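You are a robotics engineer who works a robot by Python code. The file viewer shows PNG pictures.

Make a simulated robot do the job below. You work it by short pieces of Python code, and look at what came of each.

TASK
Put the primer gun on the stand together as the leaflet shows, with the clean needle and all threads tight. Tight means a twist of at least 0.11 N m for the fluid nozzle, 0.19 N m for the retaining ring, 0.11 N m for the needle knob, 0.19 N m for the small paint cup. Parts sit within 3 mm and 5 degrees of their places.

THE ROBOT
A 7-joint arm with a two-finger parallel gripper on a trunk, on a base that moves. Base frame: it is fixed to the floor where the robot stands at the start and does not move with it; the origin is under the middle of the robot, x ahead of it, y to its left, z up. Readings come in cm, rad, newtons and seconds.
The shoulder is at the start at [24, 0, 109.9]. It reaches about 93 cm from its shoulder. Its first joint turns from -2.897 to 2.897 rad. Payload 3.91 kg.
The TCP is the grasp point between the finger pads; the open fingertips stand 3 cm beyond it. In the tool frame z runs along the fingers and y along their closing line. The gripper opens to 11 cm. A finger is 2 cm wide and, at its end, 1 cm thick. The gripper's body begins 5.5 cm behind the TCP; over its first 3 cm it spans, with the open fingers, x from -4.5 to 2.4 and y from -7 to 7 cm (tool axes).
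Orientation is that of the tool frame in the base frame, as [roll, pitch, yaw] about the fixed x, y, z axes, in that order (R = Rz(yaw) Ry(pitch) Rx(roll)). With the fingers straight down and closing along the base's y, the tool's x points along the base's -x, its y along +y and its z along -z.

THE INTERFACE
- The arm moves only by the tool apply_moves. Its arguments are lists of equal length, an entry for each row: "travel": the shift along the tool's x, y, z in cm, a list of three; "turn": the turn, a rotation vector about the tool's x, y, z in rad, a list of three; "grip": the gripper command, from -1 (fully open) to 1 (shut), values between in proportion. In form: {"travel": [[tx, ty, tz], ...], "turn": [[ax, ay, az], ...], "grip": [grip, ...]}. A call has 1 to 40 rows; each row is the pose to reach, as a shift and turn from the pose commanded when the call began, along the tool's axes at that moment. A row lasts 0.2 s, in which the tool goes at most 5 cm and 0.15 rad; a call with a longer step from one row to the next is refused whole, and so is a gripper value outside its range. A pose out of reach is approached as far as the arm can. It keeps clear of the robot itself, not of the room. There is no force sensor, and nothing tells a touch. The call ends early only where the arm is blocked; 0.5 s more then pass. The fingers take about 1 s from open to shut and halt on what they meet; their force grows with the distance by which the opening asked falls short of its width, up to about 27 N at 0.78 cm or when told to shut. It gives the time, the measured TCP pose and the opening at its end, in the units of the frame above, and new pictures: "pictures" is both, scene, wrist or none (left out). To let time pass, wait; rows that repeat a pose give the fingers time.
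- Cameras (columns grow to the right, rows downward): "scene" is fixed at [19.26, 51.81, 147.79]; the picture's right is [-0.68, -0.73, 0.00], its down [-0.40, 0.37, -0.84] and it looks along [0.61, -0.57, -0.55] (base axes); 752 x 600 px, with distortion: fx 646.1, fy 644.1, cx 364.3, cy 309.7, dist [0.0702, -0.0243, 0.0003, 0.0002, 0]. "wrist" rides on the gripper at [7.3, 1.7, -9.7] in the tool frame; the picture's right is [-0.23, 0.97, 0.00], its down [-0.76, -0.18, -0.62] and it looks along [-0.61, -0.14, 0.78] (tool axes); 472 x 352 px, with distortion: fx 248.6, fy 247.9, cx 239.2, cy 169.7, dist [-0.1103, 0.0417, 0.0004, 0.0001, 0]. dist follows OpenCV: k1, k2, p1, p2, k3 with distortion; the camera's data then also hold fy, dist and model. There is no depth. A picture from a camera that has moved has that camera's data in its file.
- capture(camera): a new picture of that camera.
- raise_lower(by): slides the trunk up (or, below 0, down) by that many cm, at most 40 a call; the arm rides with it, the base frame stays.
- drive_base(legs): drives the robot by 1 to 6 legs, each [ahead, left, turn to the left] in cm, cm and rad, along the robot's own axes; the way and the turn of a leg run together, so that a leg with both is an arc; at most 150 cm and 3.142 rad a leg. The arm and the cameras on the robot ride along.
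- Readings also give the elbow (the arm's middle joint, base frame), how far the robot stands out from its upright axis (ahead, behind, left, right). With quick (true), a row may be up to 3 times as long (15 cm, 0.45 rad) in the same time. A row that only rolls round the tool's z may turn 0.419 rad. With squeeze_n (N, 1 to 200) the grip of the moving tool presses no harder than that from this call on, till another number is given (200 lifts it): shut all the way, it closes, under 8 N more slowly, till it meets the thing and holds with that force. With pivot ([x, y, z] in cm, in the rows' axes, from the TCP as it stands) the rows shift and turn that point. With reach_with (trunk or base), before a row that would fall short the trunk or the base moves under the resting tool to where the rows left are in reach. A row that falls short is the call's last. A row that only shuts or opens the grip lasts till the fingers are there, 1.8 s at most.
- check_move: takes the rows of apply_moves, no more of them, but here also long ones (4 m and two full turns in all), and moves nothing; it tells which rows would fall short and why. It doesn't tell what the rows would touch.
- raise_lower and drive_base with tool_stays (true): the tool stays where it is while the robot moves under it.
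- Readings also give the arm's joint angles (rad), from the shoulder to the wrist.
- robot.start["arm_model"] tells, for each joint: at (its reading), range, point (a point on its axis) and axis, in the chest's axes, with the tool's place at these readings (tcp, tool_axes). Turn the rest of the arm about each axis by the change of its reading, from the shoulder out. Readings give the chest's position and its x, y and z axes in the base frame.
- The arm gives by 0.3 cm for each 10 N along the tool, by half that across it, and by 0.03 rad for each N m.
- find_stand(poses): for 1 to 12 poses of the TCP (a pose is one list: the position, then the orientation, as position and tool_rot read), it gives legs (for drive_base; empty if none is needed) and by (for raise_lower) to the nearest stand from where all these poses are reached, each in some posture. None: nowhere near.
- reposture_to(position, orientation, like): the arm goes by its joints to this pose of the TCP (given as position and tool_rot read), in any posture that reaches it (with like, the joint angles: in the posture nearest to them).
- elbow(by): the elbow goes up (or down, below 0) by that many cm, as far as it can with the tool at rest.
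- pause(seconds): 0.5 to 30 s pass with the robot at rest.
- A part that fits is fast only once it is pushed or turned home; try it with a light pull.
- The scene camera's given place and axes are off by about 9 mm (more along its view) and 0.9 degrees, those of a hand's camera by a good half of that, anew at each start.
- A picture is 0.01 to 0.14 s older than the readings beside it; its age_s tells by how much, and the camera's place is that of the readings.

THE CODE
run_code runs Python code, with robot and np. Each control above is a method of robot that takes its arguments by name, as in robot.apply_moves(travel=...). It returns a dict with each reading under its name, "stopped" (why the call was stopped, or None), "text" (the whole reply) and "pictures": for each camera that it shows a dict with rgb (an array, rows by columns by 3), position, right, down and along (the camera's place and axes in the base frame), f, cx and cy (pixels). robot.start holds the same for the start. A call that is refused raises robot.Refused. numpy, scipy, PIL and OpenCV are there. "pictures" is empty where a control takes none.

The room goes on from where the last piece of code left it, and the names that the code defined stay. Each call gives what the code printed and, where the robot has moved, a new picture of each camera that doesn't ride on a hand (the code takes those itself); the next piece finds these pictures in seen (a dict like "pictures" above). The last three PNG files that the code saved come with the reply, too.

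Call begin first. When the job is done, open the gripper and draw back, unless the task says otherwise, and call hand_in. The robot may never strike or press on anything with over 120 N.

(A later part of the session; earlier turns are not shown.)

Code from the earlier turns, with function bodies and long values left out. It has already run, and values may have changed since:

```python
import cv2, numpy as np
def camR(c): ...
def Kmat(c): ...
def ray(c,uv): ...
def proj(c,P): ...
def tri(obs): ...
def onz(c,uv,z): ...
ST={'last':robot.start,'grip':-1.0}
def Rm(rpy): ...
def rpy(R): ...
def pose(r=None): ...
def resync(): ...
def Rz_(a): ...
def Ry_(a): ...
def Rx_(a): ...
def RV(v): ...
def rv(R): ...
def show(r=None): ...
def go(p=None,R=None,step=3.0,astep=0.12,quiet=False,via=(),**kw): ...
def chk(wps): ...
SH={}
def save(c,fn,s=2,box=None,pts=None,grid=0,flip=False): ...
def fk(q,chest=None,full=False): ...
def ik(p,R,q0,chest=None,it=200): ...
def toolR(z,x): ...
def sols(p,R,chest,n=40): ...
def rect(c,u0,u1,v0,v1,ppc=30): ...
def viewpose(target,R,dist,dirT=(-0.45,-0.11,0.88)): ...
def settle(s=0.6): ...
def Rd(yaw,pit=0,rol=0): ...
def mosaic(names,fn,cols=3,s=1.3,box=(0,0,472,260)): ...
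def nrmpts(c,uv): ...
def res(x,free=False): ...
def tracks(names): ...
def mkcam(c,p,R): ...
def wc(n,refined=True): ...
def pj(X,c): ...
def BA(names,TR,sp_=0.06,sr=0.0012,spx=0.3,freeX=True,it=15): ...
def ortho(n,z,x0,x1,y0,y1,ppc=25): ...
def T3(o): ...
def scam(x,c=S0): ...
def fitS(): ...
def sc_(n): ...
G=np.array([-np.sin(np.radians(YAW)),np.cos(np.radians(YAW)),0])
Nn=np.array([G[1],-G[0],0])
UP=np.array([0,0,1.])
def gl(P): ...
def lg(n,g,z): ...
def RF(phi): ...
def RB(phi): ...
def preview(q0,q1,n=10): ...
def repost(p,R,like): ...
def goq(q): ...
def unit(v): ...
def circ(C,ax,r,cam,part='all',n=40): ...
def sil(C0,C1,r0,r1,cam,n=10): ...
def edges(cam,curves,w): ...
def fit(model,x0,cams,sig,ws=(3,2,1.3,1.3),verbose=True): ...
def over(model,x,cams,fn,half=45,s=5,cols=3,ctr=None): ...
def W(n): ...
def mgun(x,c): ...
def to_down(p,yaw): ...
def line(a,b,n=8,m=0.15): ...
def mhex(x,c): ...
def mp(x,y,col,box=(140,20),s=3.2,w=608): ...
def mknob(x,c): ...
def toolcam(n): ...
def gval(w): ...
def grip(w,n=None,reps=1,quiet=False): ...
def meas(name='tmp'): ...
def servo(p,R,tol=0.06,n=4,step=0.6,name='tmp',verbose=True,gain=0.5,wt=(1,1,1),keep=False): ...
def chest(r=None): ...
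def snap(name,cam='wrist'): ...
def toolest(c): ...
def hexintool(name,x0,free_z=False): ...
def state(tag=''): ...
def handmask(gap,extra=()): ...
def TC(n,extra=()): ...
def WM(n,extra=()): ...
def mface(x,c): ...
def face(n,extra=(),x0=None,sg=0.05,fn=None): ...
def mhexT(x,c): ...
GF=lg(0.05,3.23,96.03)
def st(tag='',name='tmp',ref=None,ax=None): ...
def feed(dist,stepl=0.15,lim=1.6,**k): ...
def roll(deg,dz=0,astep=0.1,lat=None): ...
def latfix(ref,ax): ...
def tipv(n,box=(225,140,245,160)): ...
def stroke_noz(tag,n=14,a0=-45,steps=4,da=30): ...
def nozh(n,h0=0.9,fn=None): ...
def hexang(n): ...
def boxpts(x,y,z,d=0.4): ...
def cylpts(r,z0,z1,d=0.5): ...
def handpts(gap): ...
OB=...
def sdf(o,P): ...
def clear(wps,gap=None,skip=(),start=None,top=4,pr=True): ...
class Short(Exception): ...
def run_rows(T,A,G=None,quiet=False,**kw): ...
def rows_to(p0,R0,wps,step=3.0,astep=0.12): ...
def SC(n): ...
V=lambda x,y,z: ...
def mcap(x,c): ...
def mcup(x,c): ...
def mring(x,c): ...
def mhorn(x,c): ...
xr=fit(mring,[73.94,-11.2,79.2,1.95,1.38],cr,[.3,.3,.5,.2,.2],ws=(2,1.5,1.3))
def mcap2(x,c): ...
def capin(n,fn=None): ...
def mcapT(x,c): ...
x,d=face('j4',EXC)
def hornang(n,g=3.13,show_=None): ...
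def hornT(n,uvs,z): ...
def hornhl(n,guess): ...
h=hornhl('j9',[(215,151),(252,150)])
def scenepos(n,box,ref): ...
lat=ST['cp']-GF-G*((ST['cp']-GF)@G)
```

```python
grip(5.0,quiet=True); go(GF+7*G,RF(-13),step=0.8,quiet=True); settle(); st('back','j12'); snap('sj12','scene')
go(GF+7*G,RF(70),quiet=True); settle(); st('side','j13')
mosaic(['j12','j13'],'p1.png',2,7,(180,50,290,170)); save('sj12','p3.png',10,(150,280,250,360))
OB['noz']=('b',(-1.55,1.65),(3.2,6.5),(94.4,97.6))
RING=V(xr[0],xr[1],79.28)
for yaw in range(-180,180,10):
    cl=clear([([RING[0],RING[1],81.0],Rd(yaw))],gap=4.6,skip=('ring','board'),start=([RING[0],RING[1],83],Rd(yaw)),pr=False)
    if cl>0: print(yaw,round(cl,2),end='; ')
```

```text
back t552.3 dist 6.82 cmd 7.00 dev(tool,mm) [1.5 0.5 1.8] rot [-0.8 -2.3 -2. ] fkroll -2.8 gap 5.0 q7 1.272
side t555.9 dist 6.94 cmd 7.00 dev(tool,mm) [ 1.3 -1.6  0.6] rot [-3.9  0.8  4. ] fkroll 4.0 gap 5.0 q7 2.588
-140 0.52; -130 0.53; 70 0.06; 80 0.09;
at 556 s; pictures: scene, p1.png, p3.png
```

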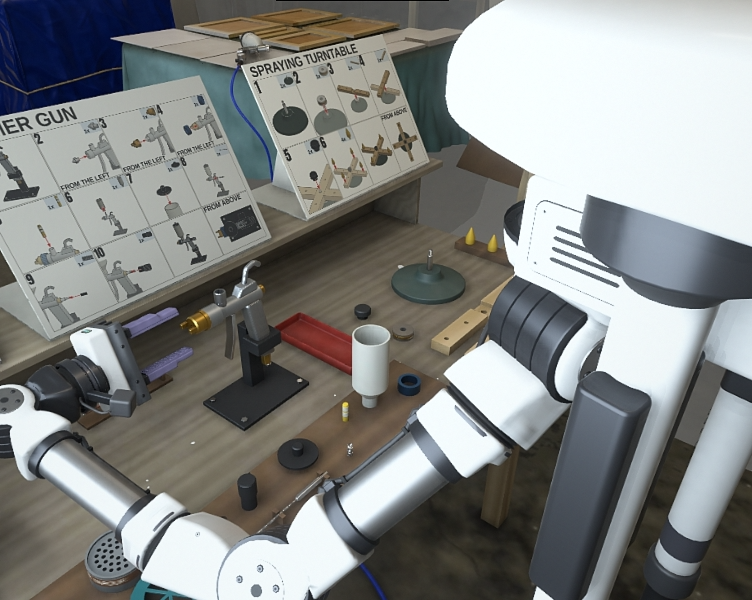

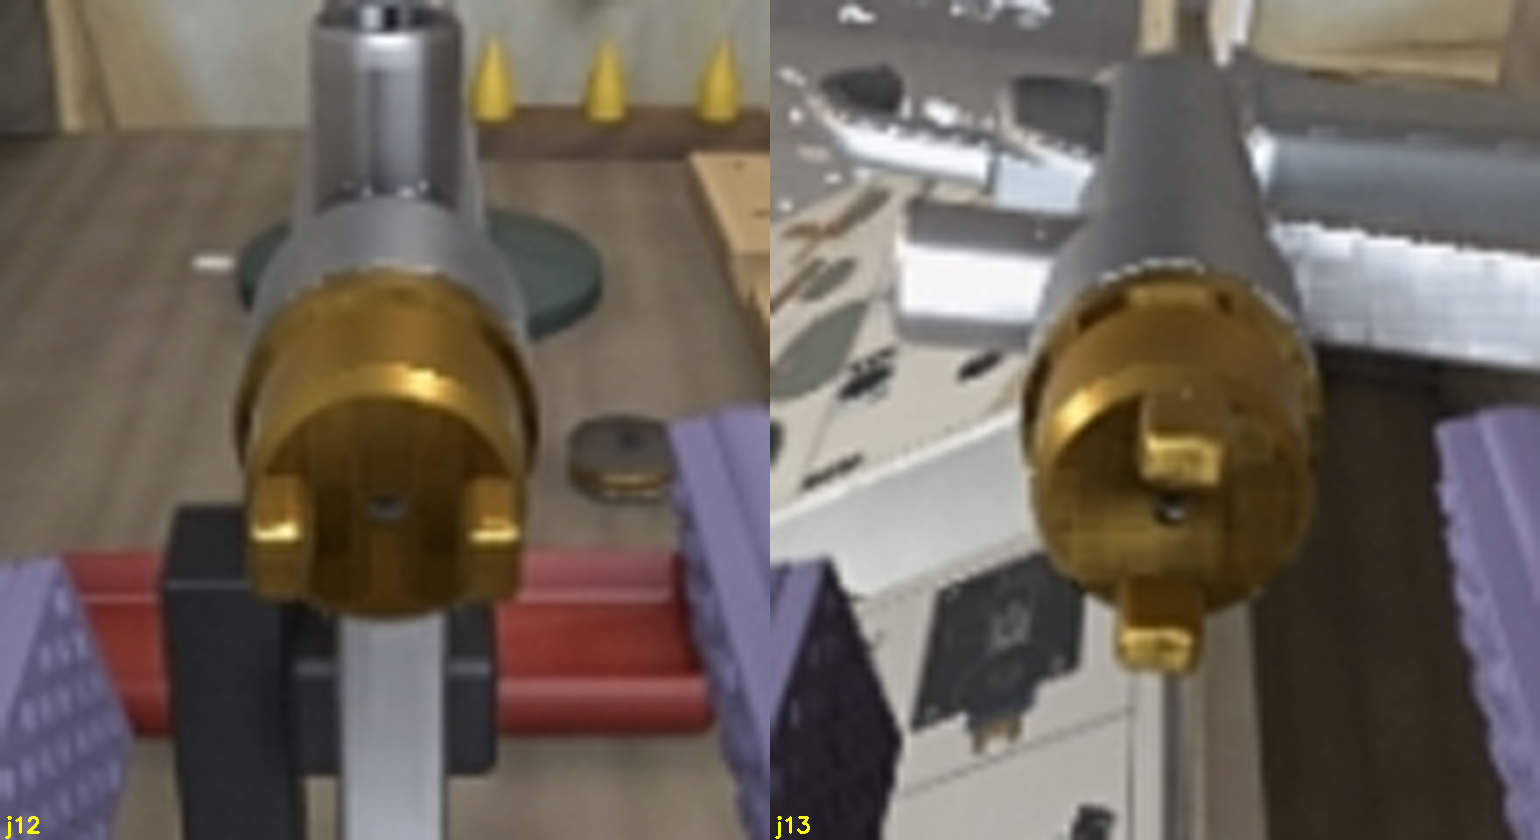

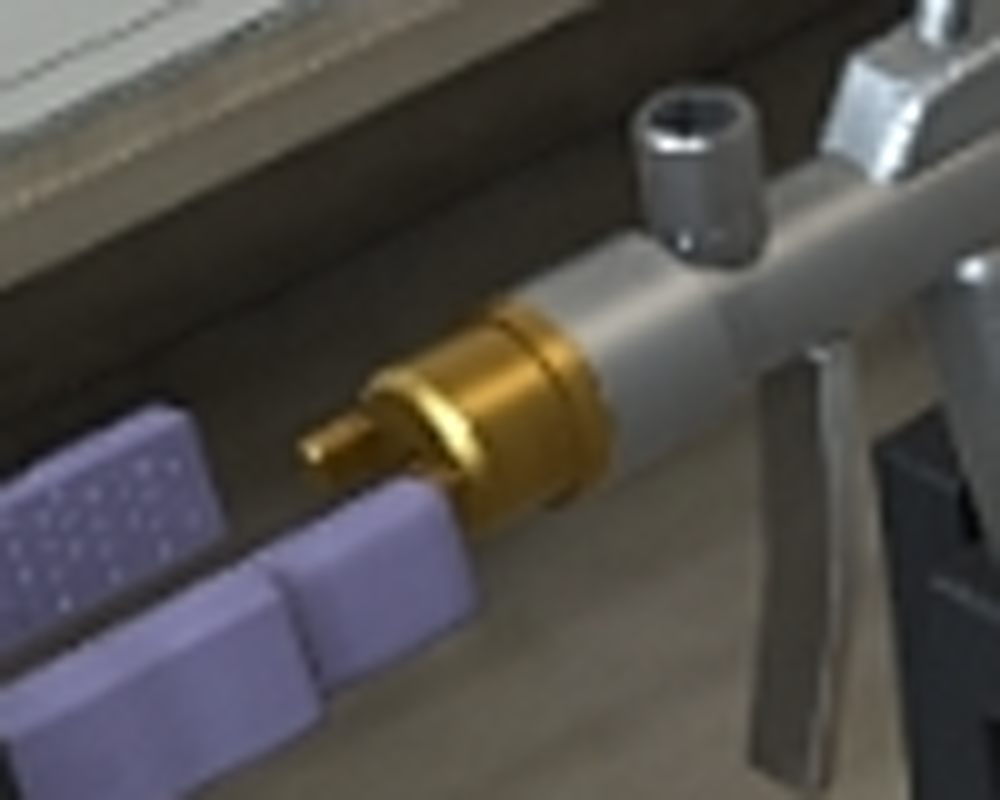

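```python
Rg=Rd(-135)
wps=[(GF+11*G,RF(10)),(lg(-6,17,106),RF(0)),([73,18,103],Rd(98)),([74,-4,99],Rd(170)),([RING[0],RING[1],96],Rg),([RING[0],RING[1],87],Rg),([RING[0],RING[1],81.2],Rg)]
cl=clear(wps,skip=('ring','board')); r=chk(wps); assert cl>0.5 and 'every row' in r['text']
for p,R in wps[:5]: go(p,R,step=2.2,quiet=True)
grip(4.7,quiet=True); go(*wps[5],step=0.8,quiet=True); settle(); state()
def ringin(n,fn=None):
    c=WM(n); x=fit(mring,[*RING,1.9,1.373],[c],[.3,.3,.001,.001,.001],verbose=False,ws=(3,2,1.3)); p,R=c['T']
    if fn: over(mring,x,[c],fn,45,7)
    return R.T@(x[:3]-p),x[:3]
d,x=ringin('tmp'); print(d,x)
go(ST['cp']+Rg@V(0.6*d[0],0.7*d[1],2.8),step=0.35,quiet=True); settle(); state(); d,x=ringin('tmp','p1.png'); print(d,x); save('tmp','p2.png',2); print(ST['last']['joint angles'])
```

```text
clearance [('wrist-cup', 0.69), ('body-cup', 0.88), ('cam-cup', 1.18), ('fing-noz', 1.34)]
would fall short: row 5, 6, 7 (row 5: joint 4 at its end (1 is at the shoulder); short by 6.9 cm and 4.904 rad; another posture of the arm reaches the last pose; with reach_with the robot looks for a place from which the rows are in reach)
Traceback (most recent call last):
  File "code70", line 4, in <module>
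    cl=clear(wps,skip=('ring','board')); r=chk(wps); assert cl>0.5 and 'every row' in r['text']
                                                            ^^^^^^^^^^^^^^^^^^^^^^^^^^^^^^^^^^^
AssertionError
at 556 s; pictures: scene
```

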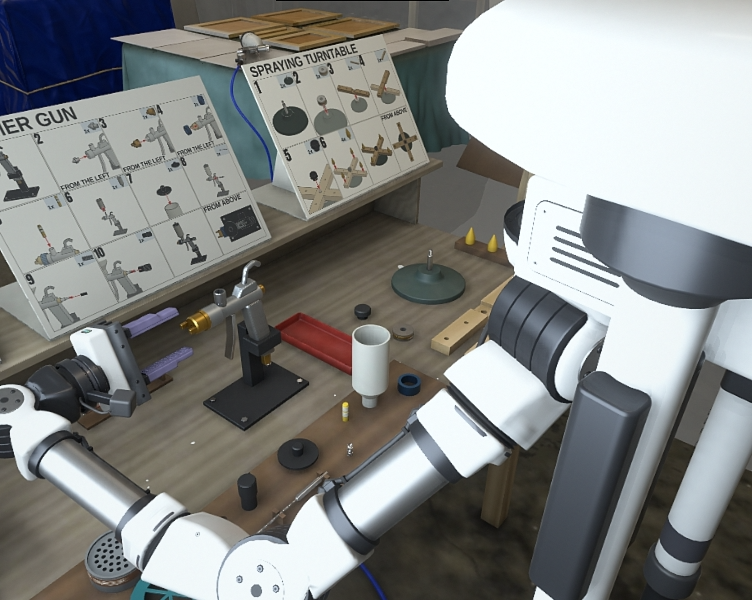

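```python
def path(wps,step=2.2,astep=0.12,skip=(),minc=0.5,gap=None):
    cl=clear(wps,skip=skip,gap=gap); assert cl>minc,'too close'
    for p,R in wps:
        p0,R0=ST['cp'],ST['cR']; r=robot.check_move(travel=[(R0.T@(np.array(p,float)-p0)).tolist()],turn=[rv(R0.T@R).tolist()],grip=[ST['grip']])
        assert 'every row' in r['text'],r['text']
        go(p,R,step=step,astep=astep,quiet=True)
    print('at',ST['last']['position'],'q',ST['last']['joint angles'],'elbow',ST['last']['elbow'])
path(wps[:5])
grip(4.7,quiet=True); path([wps[5]],step=0.8); settle(); state()
def ringin(n,fn=None):
    c=WM(n); x=fit(mring,[*RING,1.9,1.373],[c],[.3,.3,.001,.001,.001],verbose=False,ws=(3,2,1.3)); p,R=c['T']
    if fn: over(mring,x,[c],fn,45,7)
    return R.T@(x[:3]-p),x[:3]
d,x=ringin('tmp'); print(d,x)
go(ST['cp']+Rg@V(0.6*d[0],0.7*d[1],2.8),step=0.35,quiet=True); settle(); state(); d,x=ringin('tmp','p1.png'); print(d,x); save('tmp','p2.png',2); print(ST['last']['joint angles'])
```

```text
clearance [('fing-noz', 1.34), ('fing-cup', 2.62), ('wrist-resp', 3.03), ('body-shelf', 3.98)]
at [73.91, -11.19, 96.22] q [-0.677, 1.878, 1.63, 2.274, 1.368, 1.335, -2.353] elbow [70.3, 23.69, 124.67]
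clearance [('body-cup', 1.73), ('fing-cup', 2.48), ('fing-ring', 4.51), ('cam-cup', 5.02)]
at [73.84, -11.12, 87.04] q [-0.62, 1.761, 1.855, 2.264, 1.6, 1.236, -2.405] elbow [72.1, 22.89, 119.66]
 p [ 73.81 -11.1   87.06] p-cmd(tool,mm) [-0.5 -1.3 -0.6] fk-cmd [-0.1 -1.  -0.8] rot(mrad) [4.7 2.4 0.4] gap 4.67 chest z 113.82
[0.018 0.162 7.78 ] [ 73.923 -11.16   79.28 ]
 p [ 74.03 -11.35  84.36] p-cmd(tool,mm) [-0.8  0.9 -1.6] fk-cmd [-0.7  1.1 -1.6] rot(mrad) [5.  2.5 0.5] gap 4.67 chest z 113.82
[ 0.067 -0.211  5.077] [ 73.923 -11.126  79.28 ]
[-0.592, 1.721, 1.918, 2.236, 1.665, 1.211, -2.419]
at 575 s; pictures: scene, p1.png, p2.png
```

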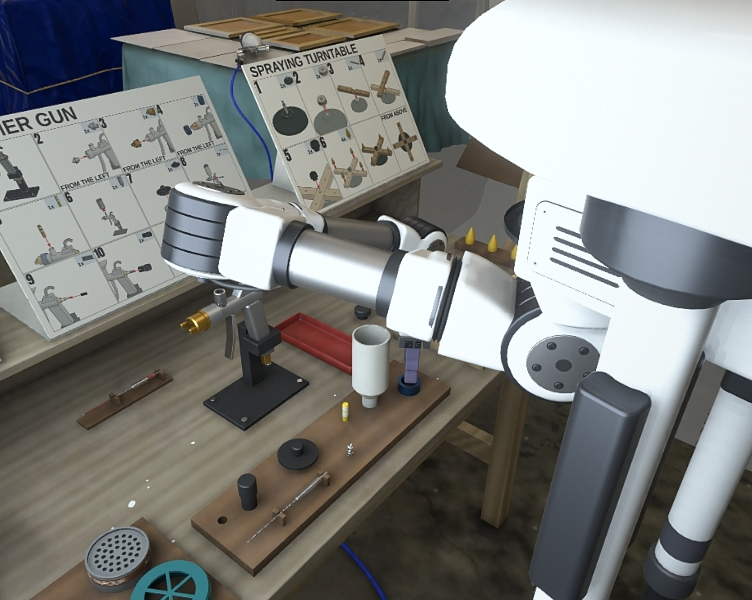

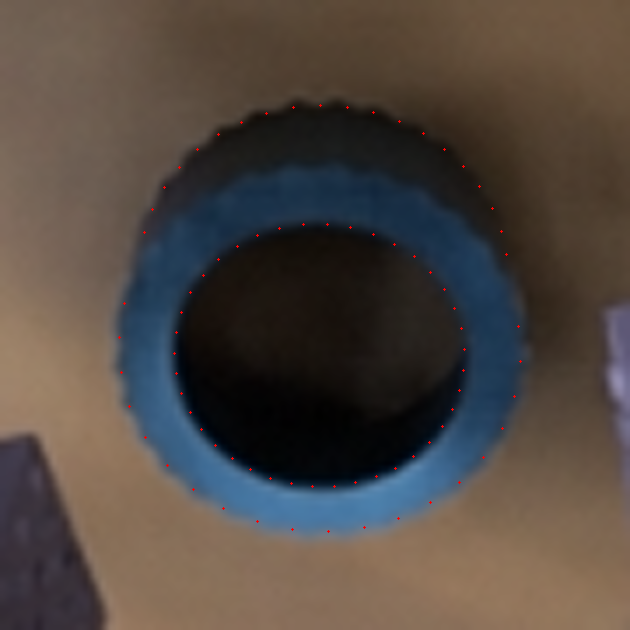

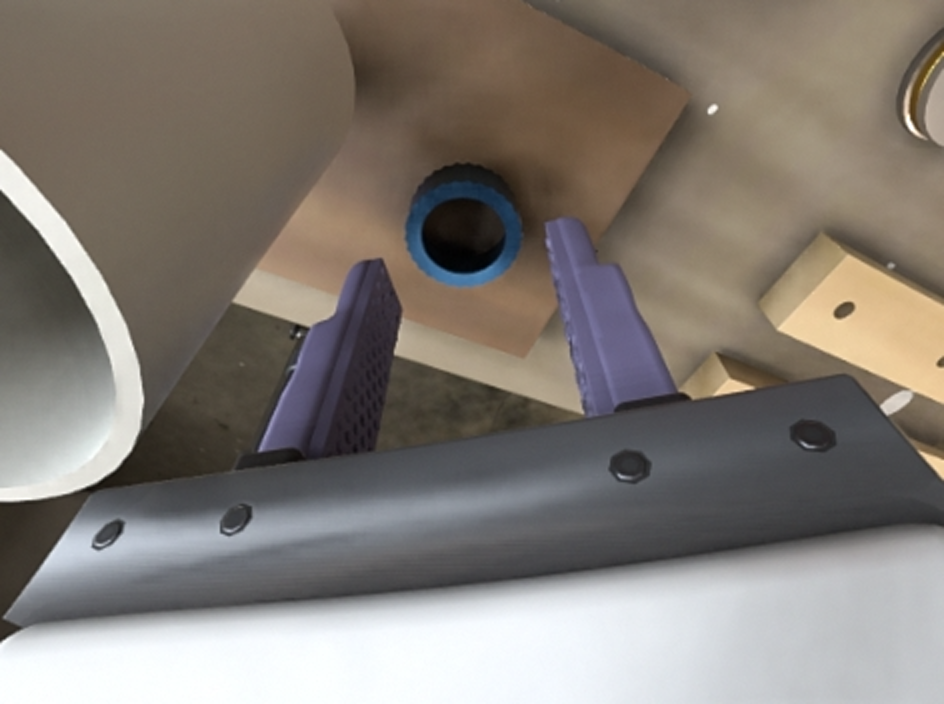

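```python
go(ST['cp']+Rg@V(0.5*d[0],0.5*d[1],2.0),step=0.25,quiet=True); settle(); state(); d,x=ringin('tmp'); print(d,x)
go(ST['cp']+Rg@V(0.6*d[0],0.6*d[1],d[2]-1.9),step=0.2,quiet=True); settle(); state(); d,x=ringin('tmp'); print(d,x)
for k in range(2):
    if max(abs(d[:2]))>0.05:
        go(ST['cp']+Rg@V(0.7*d[0],0.7*d[1],0),step=0.2,quiet=True); settle(); state(); d,x=ringin('tmp'); print(d,x)
SH['r0']=SH['tmp']
grip(0,n=14,quiet=True); state('closed'); SH['r1']=SH['tmp']; dR,_=ringin('r1'); print(dR)
go(ST['cp']+[0,0,0.8],step=0.1,quiet=True); settle(); state('up'); SH['r2']=SH['tmp']
mosaic(['r0','r1','r2'],'m.png',3,5,(175,80,295,200))
```

```text
p [ 74.   -11.21  82.34] p-cmd(tool,mm) [-0.4  0.7 -1.4] fk-cmd [-0.7  1.2 -1.5] rot(mrad) [ 4.9  1.6 -0.3] gap 4.67 chest z 113.82
[-0.011 -0.089  3.065] [ 73.918 -11.141  79.28 ]
 p [ 73.92 -11.16  81.06] p-cmd(tool,mm) [-0.5  0.4 -0.2] fk-cmd [-0.9  0.3 -0.5] rot(mrad) [5.7 1.7 1.5] gap 4.67 chest z 113.82
[0.    0.012 1.778] [ 73.928 -11.158  79.28 ]
closed p [ 73.94 -11.12  81.06] p-cmd(tool,mm) [-0.1  0.2 -0.3] fk-cmd [-0.2  0.  -0.5] rot(mrad) [5.7 1.7 0.5] gap 3.78 chest z 113.82
[-0.003  0.009  1.782]
up p [ 73.74 -11.19  81.82] p-cmd(tool,mm) [-2.  -0.7  0.2] fk-cmd [-1.7 -0.8  0.1] rot(mrad) [5.7 2.5 1.1] gap 3.78 chest z 113.82
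at 584 s; pictures: scene, m.png
```

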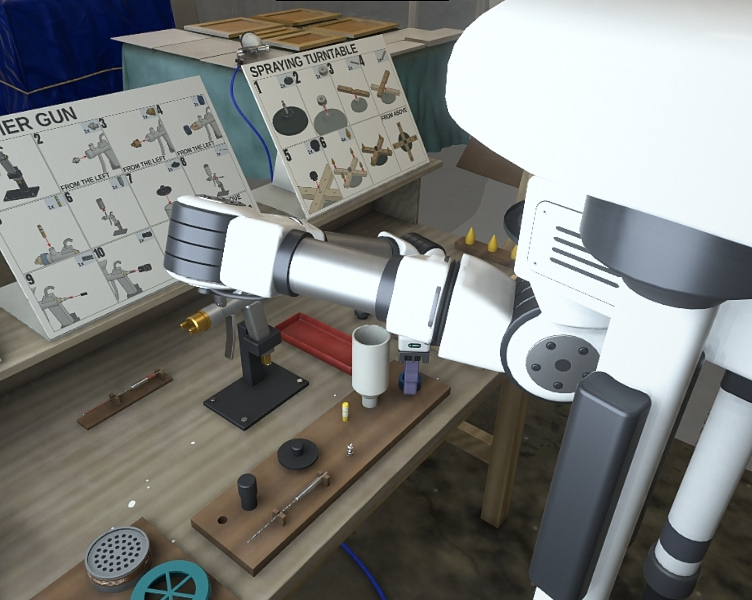

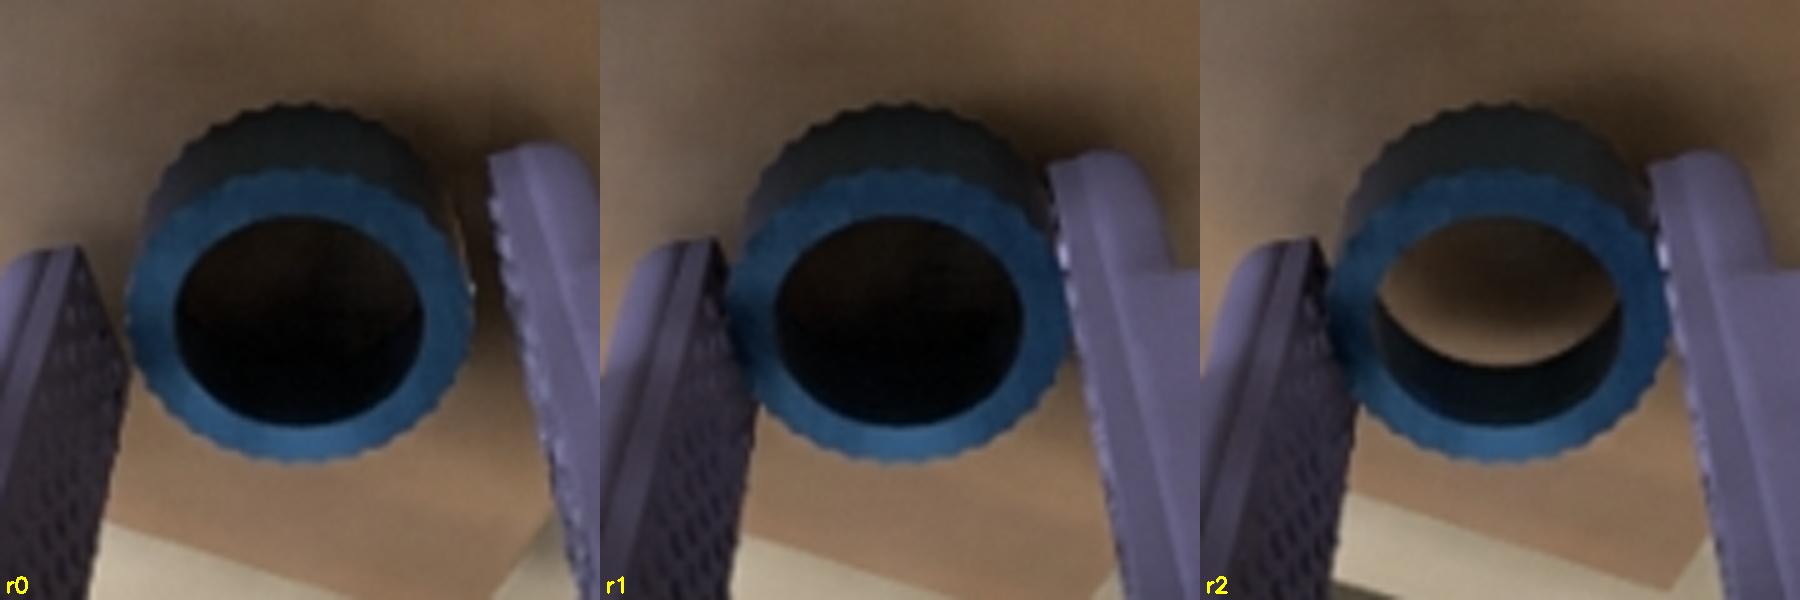

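```python
OB.pop('ring')
go(ST['cp']+[0,0,6],step=0.5,quiet=True)
path([([RING[0],RING[1],97],Rg),([74,-2,100],Rd(170)),([73,20,103],Rd(98)),(lg(-6,17,104),RF(0)),(GF+11*G,RF(-20)),(GF+8*G,RF(-45))],step=1.8)
settle(); st('pre','r3'); EXR=[(1.75,3.5,1.95)]
print(face('r3',EXR,fn='p1.png'))
def mringT(x,c): return [circ(V(x[0],x[1],1.78),UP,1.373,c),circ(V(x[2],x[3],3.48),UP,1.9,c,'near')]
for n in ['r2','r3']: xt=fit(mringT,[0,0,0,0],[TC(n)],[.2]*4)
save('r3','p2.png',7,(170,50,300,190),pts=proj(TC('r3'),np.concatenate(mringT(xt,TC('r3')))))
```

```text
clearance [('fing-noz', 1.73), ('fing-cup', 2.47), ('wrist-resp', 3.03), ('body-cup', 3.65)]
at [87.99, 24.02, 96.23] q [-1.398, 1.051, 1.356, 1.306, 0.562, 1.588, 0.74] elbow [50.01, 35.5, 96.29]
pre t600.0 dist 7.96 cmd 8.00 dev(tool,mm) [0.4 2.3 0.4] rot [ 4.4 -3.8  3.5] fkroll 2.9 gap 3.78 q7 0.74
(array([-0.012,  3.221, 95.98 ]), array([-0.087, -0.183,  7.972]))
fit [-0.013  0.02   0.023  0.006] sd [0.008 0.008 0.011 0.016] med 0.21 56
fit [ 0.001 -0.02   0.053 -0.003] sd [0.01  0.011 0.011 0.016] med 0.3 54
at 600 s; pictures: scene, p1.png, p2.png
```

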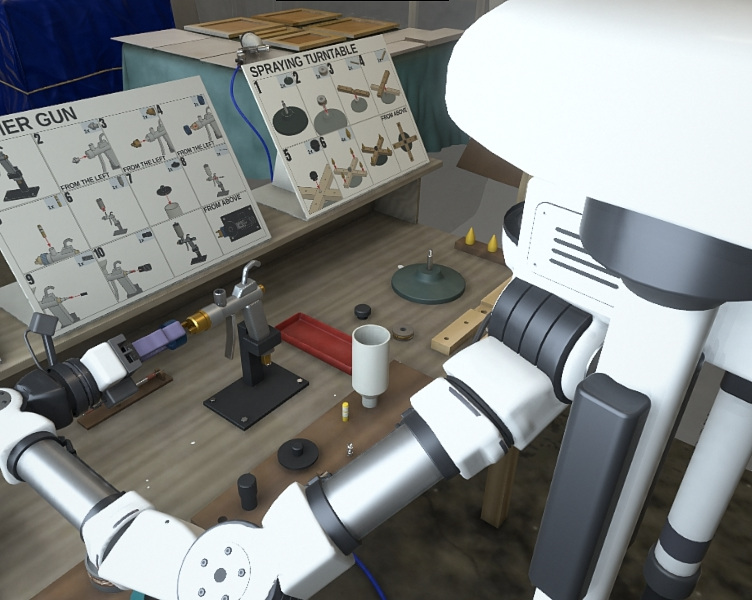

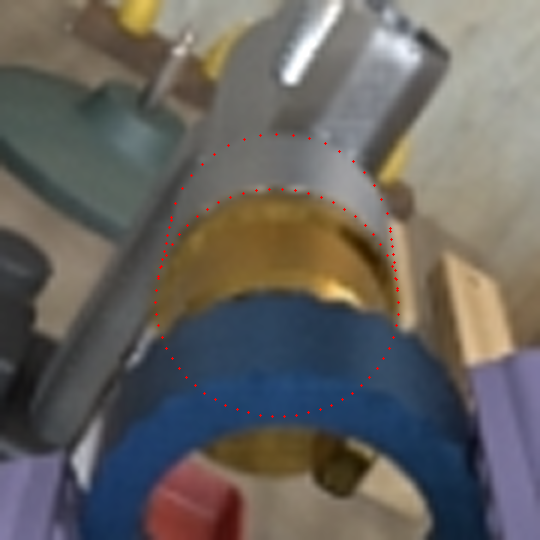

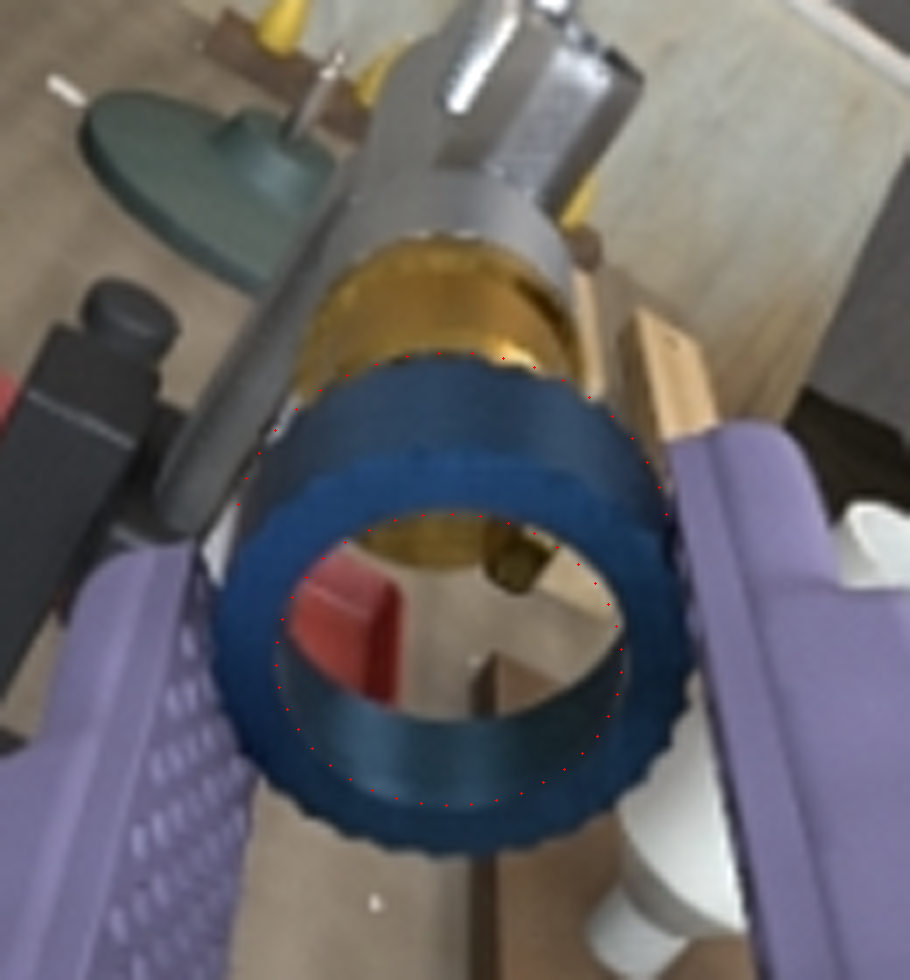

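```python
def vfeed(targets,ex,lim=2.2,off=(0,0),gain=0.6,name='tmp',facefn=None,ref=None,ax=None):
    facefn=facefn or face; ref=GF if ref is None else ref; ax=G if ax is None else ax
    snap(name); x,d=facefn(name,ex)
    for t in targets:
        dz=(ST['cp']-ref)@ax-t; l=np.clip(gain*(d[:2]-off),-0.15,0.15)
        go(ST['cp']+ST['cR']@V(l[0],l[1],dz),step=0.25,quiet=True); settle(0.5); dv=st('feed',name,ref,ax); x,d=facefn(name,ex); print('      vis',d)
        if dv[2]<-lim: return True
    return False
print(vfeed([7.3,6.8,6.2,5.6,5.0,4.5,4.2,4.0,3.8,3.6],EXR,off=(0.02,0),name='r4'))
snap('sr4','scene'); save('r4','p1.png',7,(170,50,300,190)); save('sr4','p3.png',10,(150,280,250,360))
```

```text
feed t601.5 dist 7.31 cmd 7.30 dev(tool,mm) [ 1.6  0.7 -0.1] rot [ 4.4 -3.6  3. ] fkroll 2.7 gap 3.78 q7 0.738
      vis [-0.077  0.023  7.314]
feed t602.8 dist 6.82 cmd 6.80 dev(tool,mm) [-0.   1.3 -0.2] rot [ 5.2 -3.1  3.5] fkroll 3.7 gap 3.78 q7 0.735
      vis [ 0.115 -0.02   6.838]
feed t604.4 dist 6.05 cmd 6.20 dev(tool,mm) [0.4 1.6 1.5] rot [ 5.  -3.9  4.8] fkroll 5.0 gap 3.78 q7 0.728
      vis [ 0.022 -0.062  6.051]
feed t605.7 dist 5.56 cmd 5.60 dev(tool,mm) [1.2 1.2 0.4] rot [ 4.6 -3.6  3.4] fkroll 2.3 gap 3.78 q7 0.724
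      vis [-0.041  0.053  5.539]
feed t607.3 dist 4.99 cmd 5.00 dev(tool,mm) [1.6 0.6 0.1] rot [ 5.4 -3.3  4.2] fkroll 4.9 gap 3.78 q7 0.721
      vis [-0.053  0.059  4.971]
feed t608.6 dist 4.50 cmd 4.50 dev(tool,mm) [ 0.3  1.6 -0. ] rot [ 4.9 -2.7  4.1] fkroll 4.9 gap 3.78 q7 0.716
      vis [ 0.122 -0.085  4.504]
feed t609.7 dist 4.18 cmd 4.20 dev(tool,mm) [0.3 1.3 0.2] rot [ 6.4 -3.7  2.8] fkroll 2.6 gap 3.78 q7 0.712
      vis [ 0.091 -0.07   4.17 ]
feed t610.7 dist 4.01 cmd 4.00 dev(tool,mm) [ 0.4  1.3 -0.1] rot [ 5.3 -3.8  2.7] fkroll 2.6 gap 3.78 q7 0.712
      vis [0.047 0.004 4.001]
feed t611.7 dist 3.85 cmd 3.80 dev(tool,mm) [ 0.1  1.  -0.5] rot [ 5.7 -3.4  3.4] fkroll 3.1 gap 3.78 q7 0.712
      vis [-0.003  0.035  3.848]
feed t612.7 dist 3.67 cmd 3.60 dev(tool,mm) [ 0.6  1.1 -0.7] rot [ 3.6 -3.4  3.1] fkroll 2.5 gap 3.78 q7 0.71
      vis [0.024 0.037 3.665]
False
at 613 s; pictures: scene, p1.png, p3.png
```

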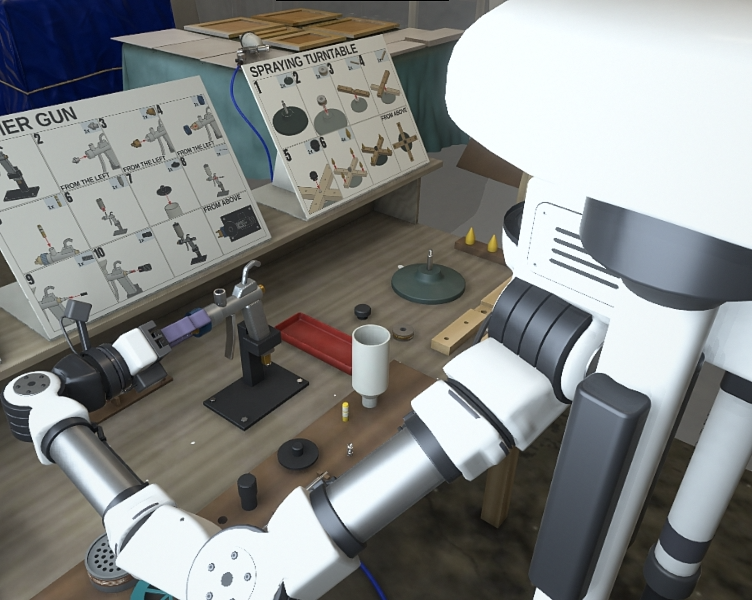

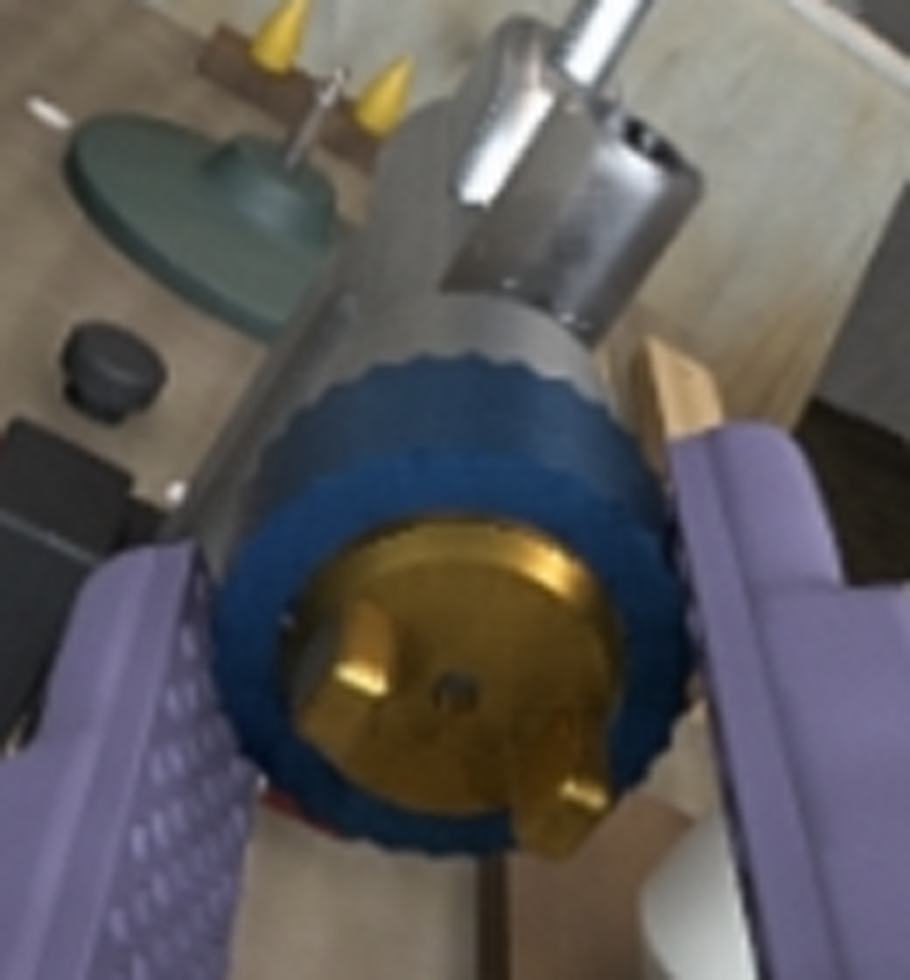

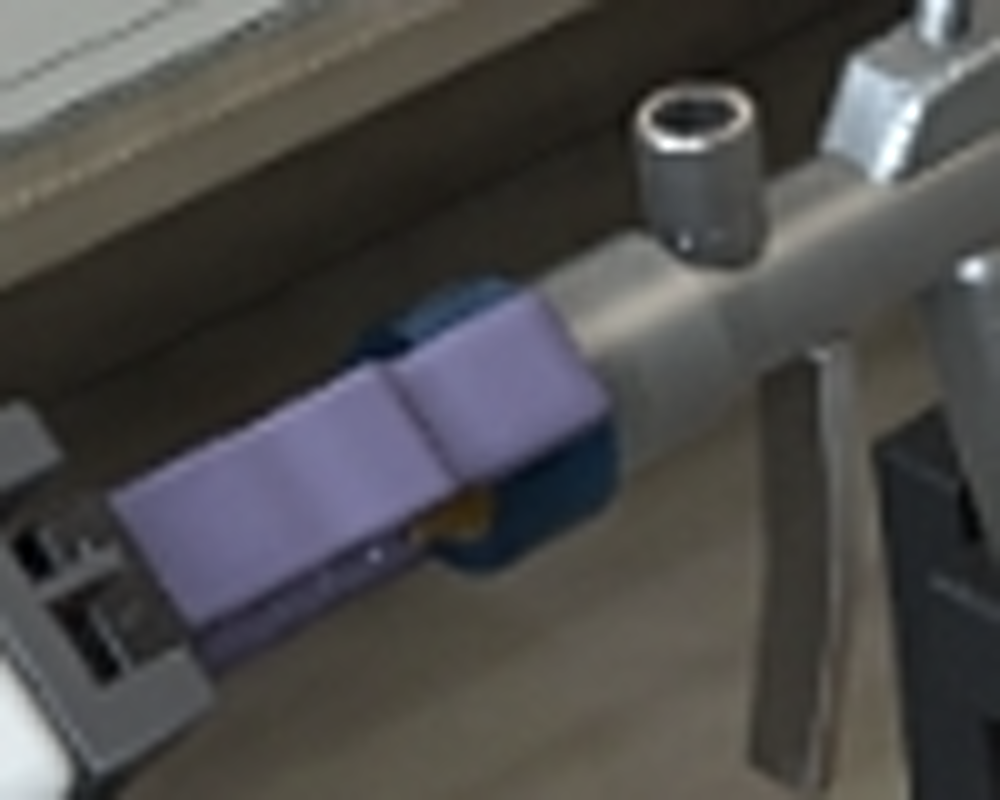

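```python
print(feed(1.35,lim=2.2,name='r5')); snap('sr5','scene'); save('r5','p1.png',7,(170,50,300,190)); save('sr5','p3.png',10,(150,280,250,360))
```

```text
feed t613.8 dist 3.39 cmd 3.45 dev(tool,mm) [0.6 1.1 0.6] rot [ 3.5 -3.5  4.4] fkroll 4.4 gap 3.78 q7 0.709
feed t614.7 dist 3.28 cmd 3.30 dev(tool,mm) [0.5 1.9 0.2] rot [ 4.6 -4.2  4.5] fkroll 5.2 gap 3.78 q7 0.707
feed t615.8 dist 3.11 cmd 3.15 dev(tool,mm) [0.4 1.3 0.4] rot [ 5.9 -4.   3.9] fkroll 3.2 gap 3.73 q7 0.705
feed t616.7 dist 3.09 cmd 3.00 dev(tool,mm) [ 1.   1.  -0.9] rot [ 6.5 -2.6  4.1] fkroll 4.2 gap 3.73 q7 0.705
feed t617.5 dist 3.08 cmd 2.85 dev(tool,mm) [ 0.6  1.  -2.3] rot [ 5.1 -2.7  3.9] fkroll 3.7 gap 3.73 q7 0.705
True
at 618 s; pictures: scene, p1.png, p3.png
```

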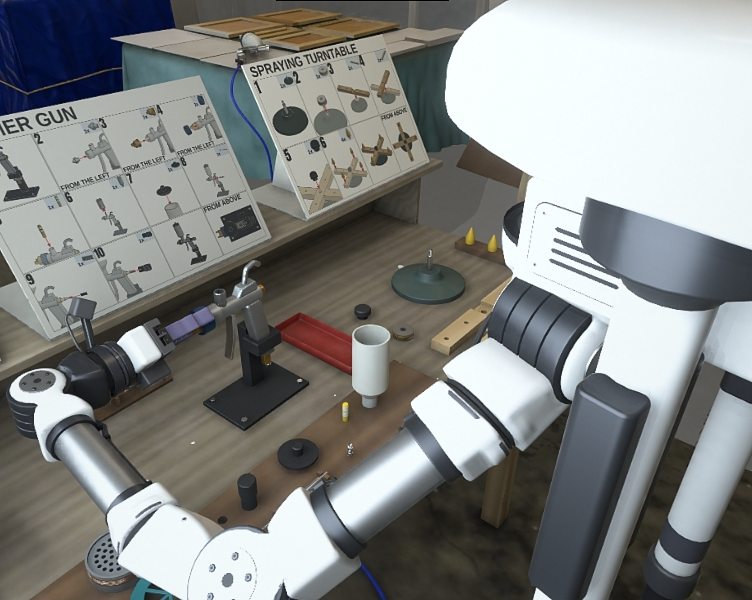

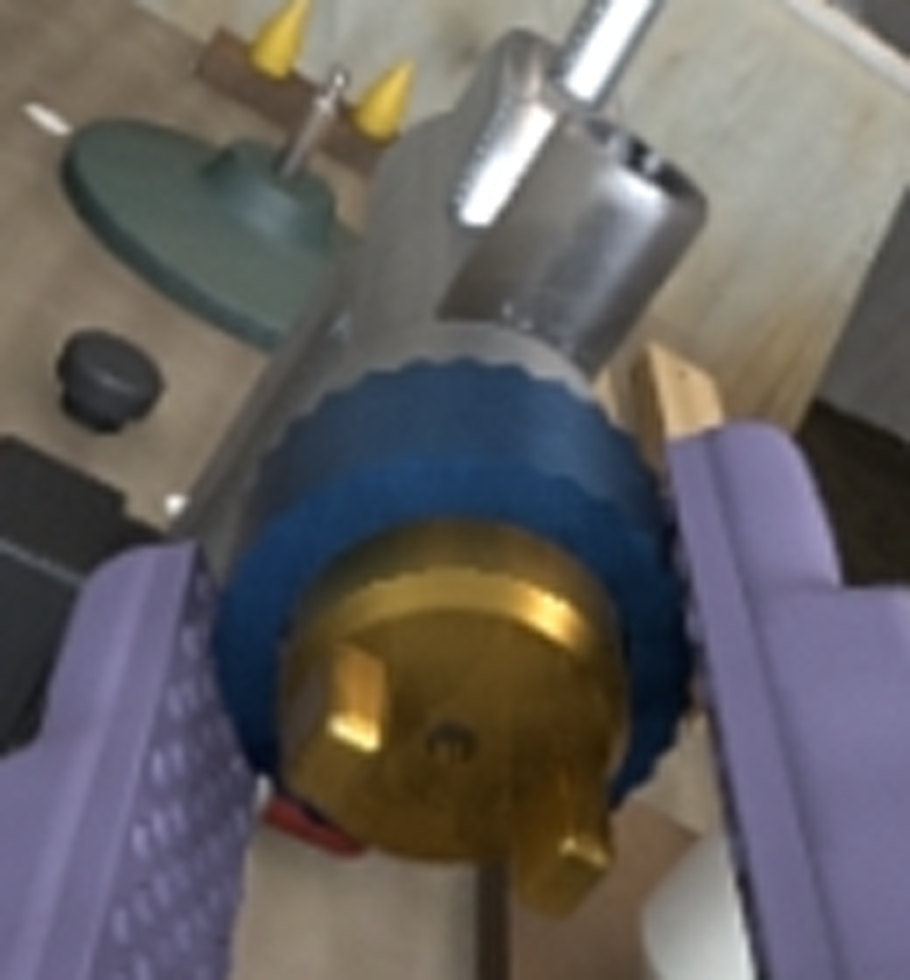

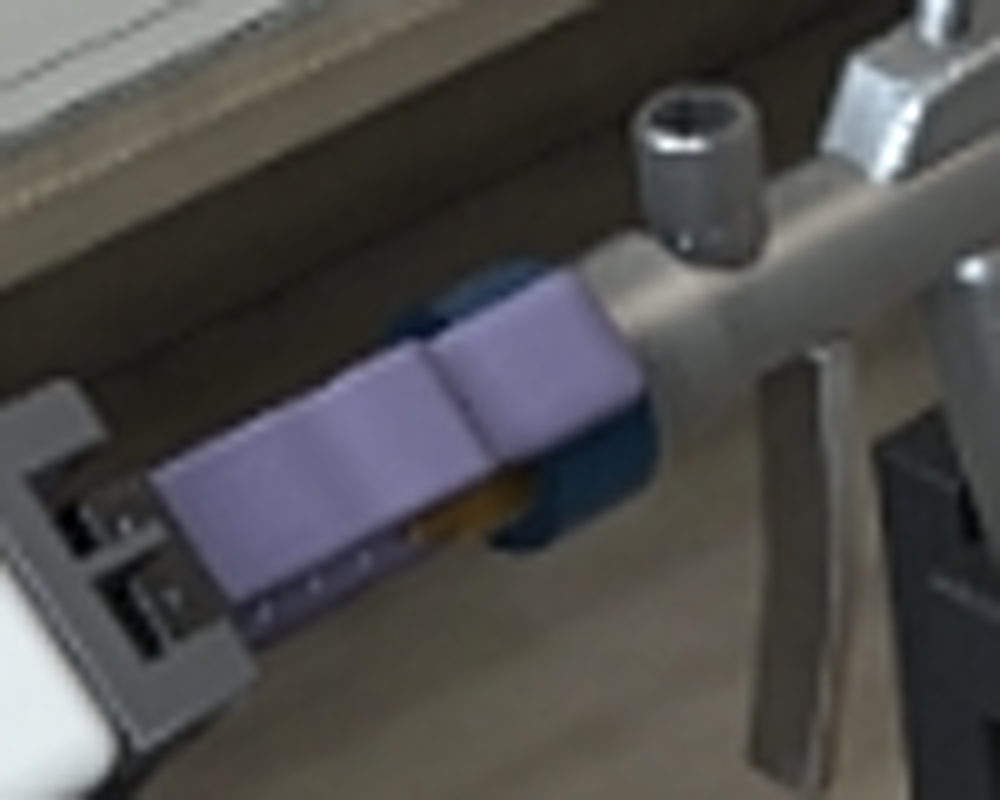

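```python
for i in range(4):
    roll(30,lat=latfix(GF,G)*0.3); st('cw',f'r{6+i}')
go(ST['cp']+0.45*G,step=0.15,quiet=True); settle(); st('pull','r10')
go(ST['cp']-0.3*G,step=0.15,quiet=True); settle(); st('back','r11')
snap('sr6','scene'); mosaic([f'r{i}' for i in range(6,12)],'p1.png',3,5,(175,70,295,190)); save('sr6','p3.png',10,(150,280,250,360))
```

```text
cw t620.1 dist 3.04 cmd 2.85 dev(tool,mm) [ 0.5  0.5 -1.9] rot [ 2.8 -2.6  1. ] fkroll 0.8 gap 3.74 q7 1.157
cw t622.2 dist 3.02 cmd 2.85 dev(tool,mm) [ 1.6  0.3 -1.7] rot [ 2.9 -7.2 -1. ] fkroll -2.0 gap 3.74 q7 1.63
cw t624.2 dist 2.99 cmd 2.85 dev(tool,mm) [ 1.2 -0.1 -1.4] rot [-3.  -5.8 -2.4] fkroll -3.1 gap 3.74 q7 2.107
cw t626.2 dist 2.92 cmd 2.85 dev(tool,mm) [ 0.9 -0.3 -0.7] rot [-3.2 -2.6 -0.7] fkroll -1.5 gap 3.74 q7 2.602
pull t627.5 dist 2.94 cmd 3.30 dev(tool,mm) [ 0.9 -0.1  3.6] rot [-3.7 -0.3  0.4] fkroll 0.4 gap 3.74 q7 2.604
back t628.8 dist 2.93 cmd 3.00 dev(tool,mm) [0.6 0.2 0.7] rot [-4.2 -0.2 -0.2] fkroll -1.1 gap 3.74 q7 2.604
at 629 s; pictures: scene, p1.png, p3.png
```

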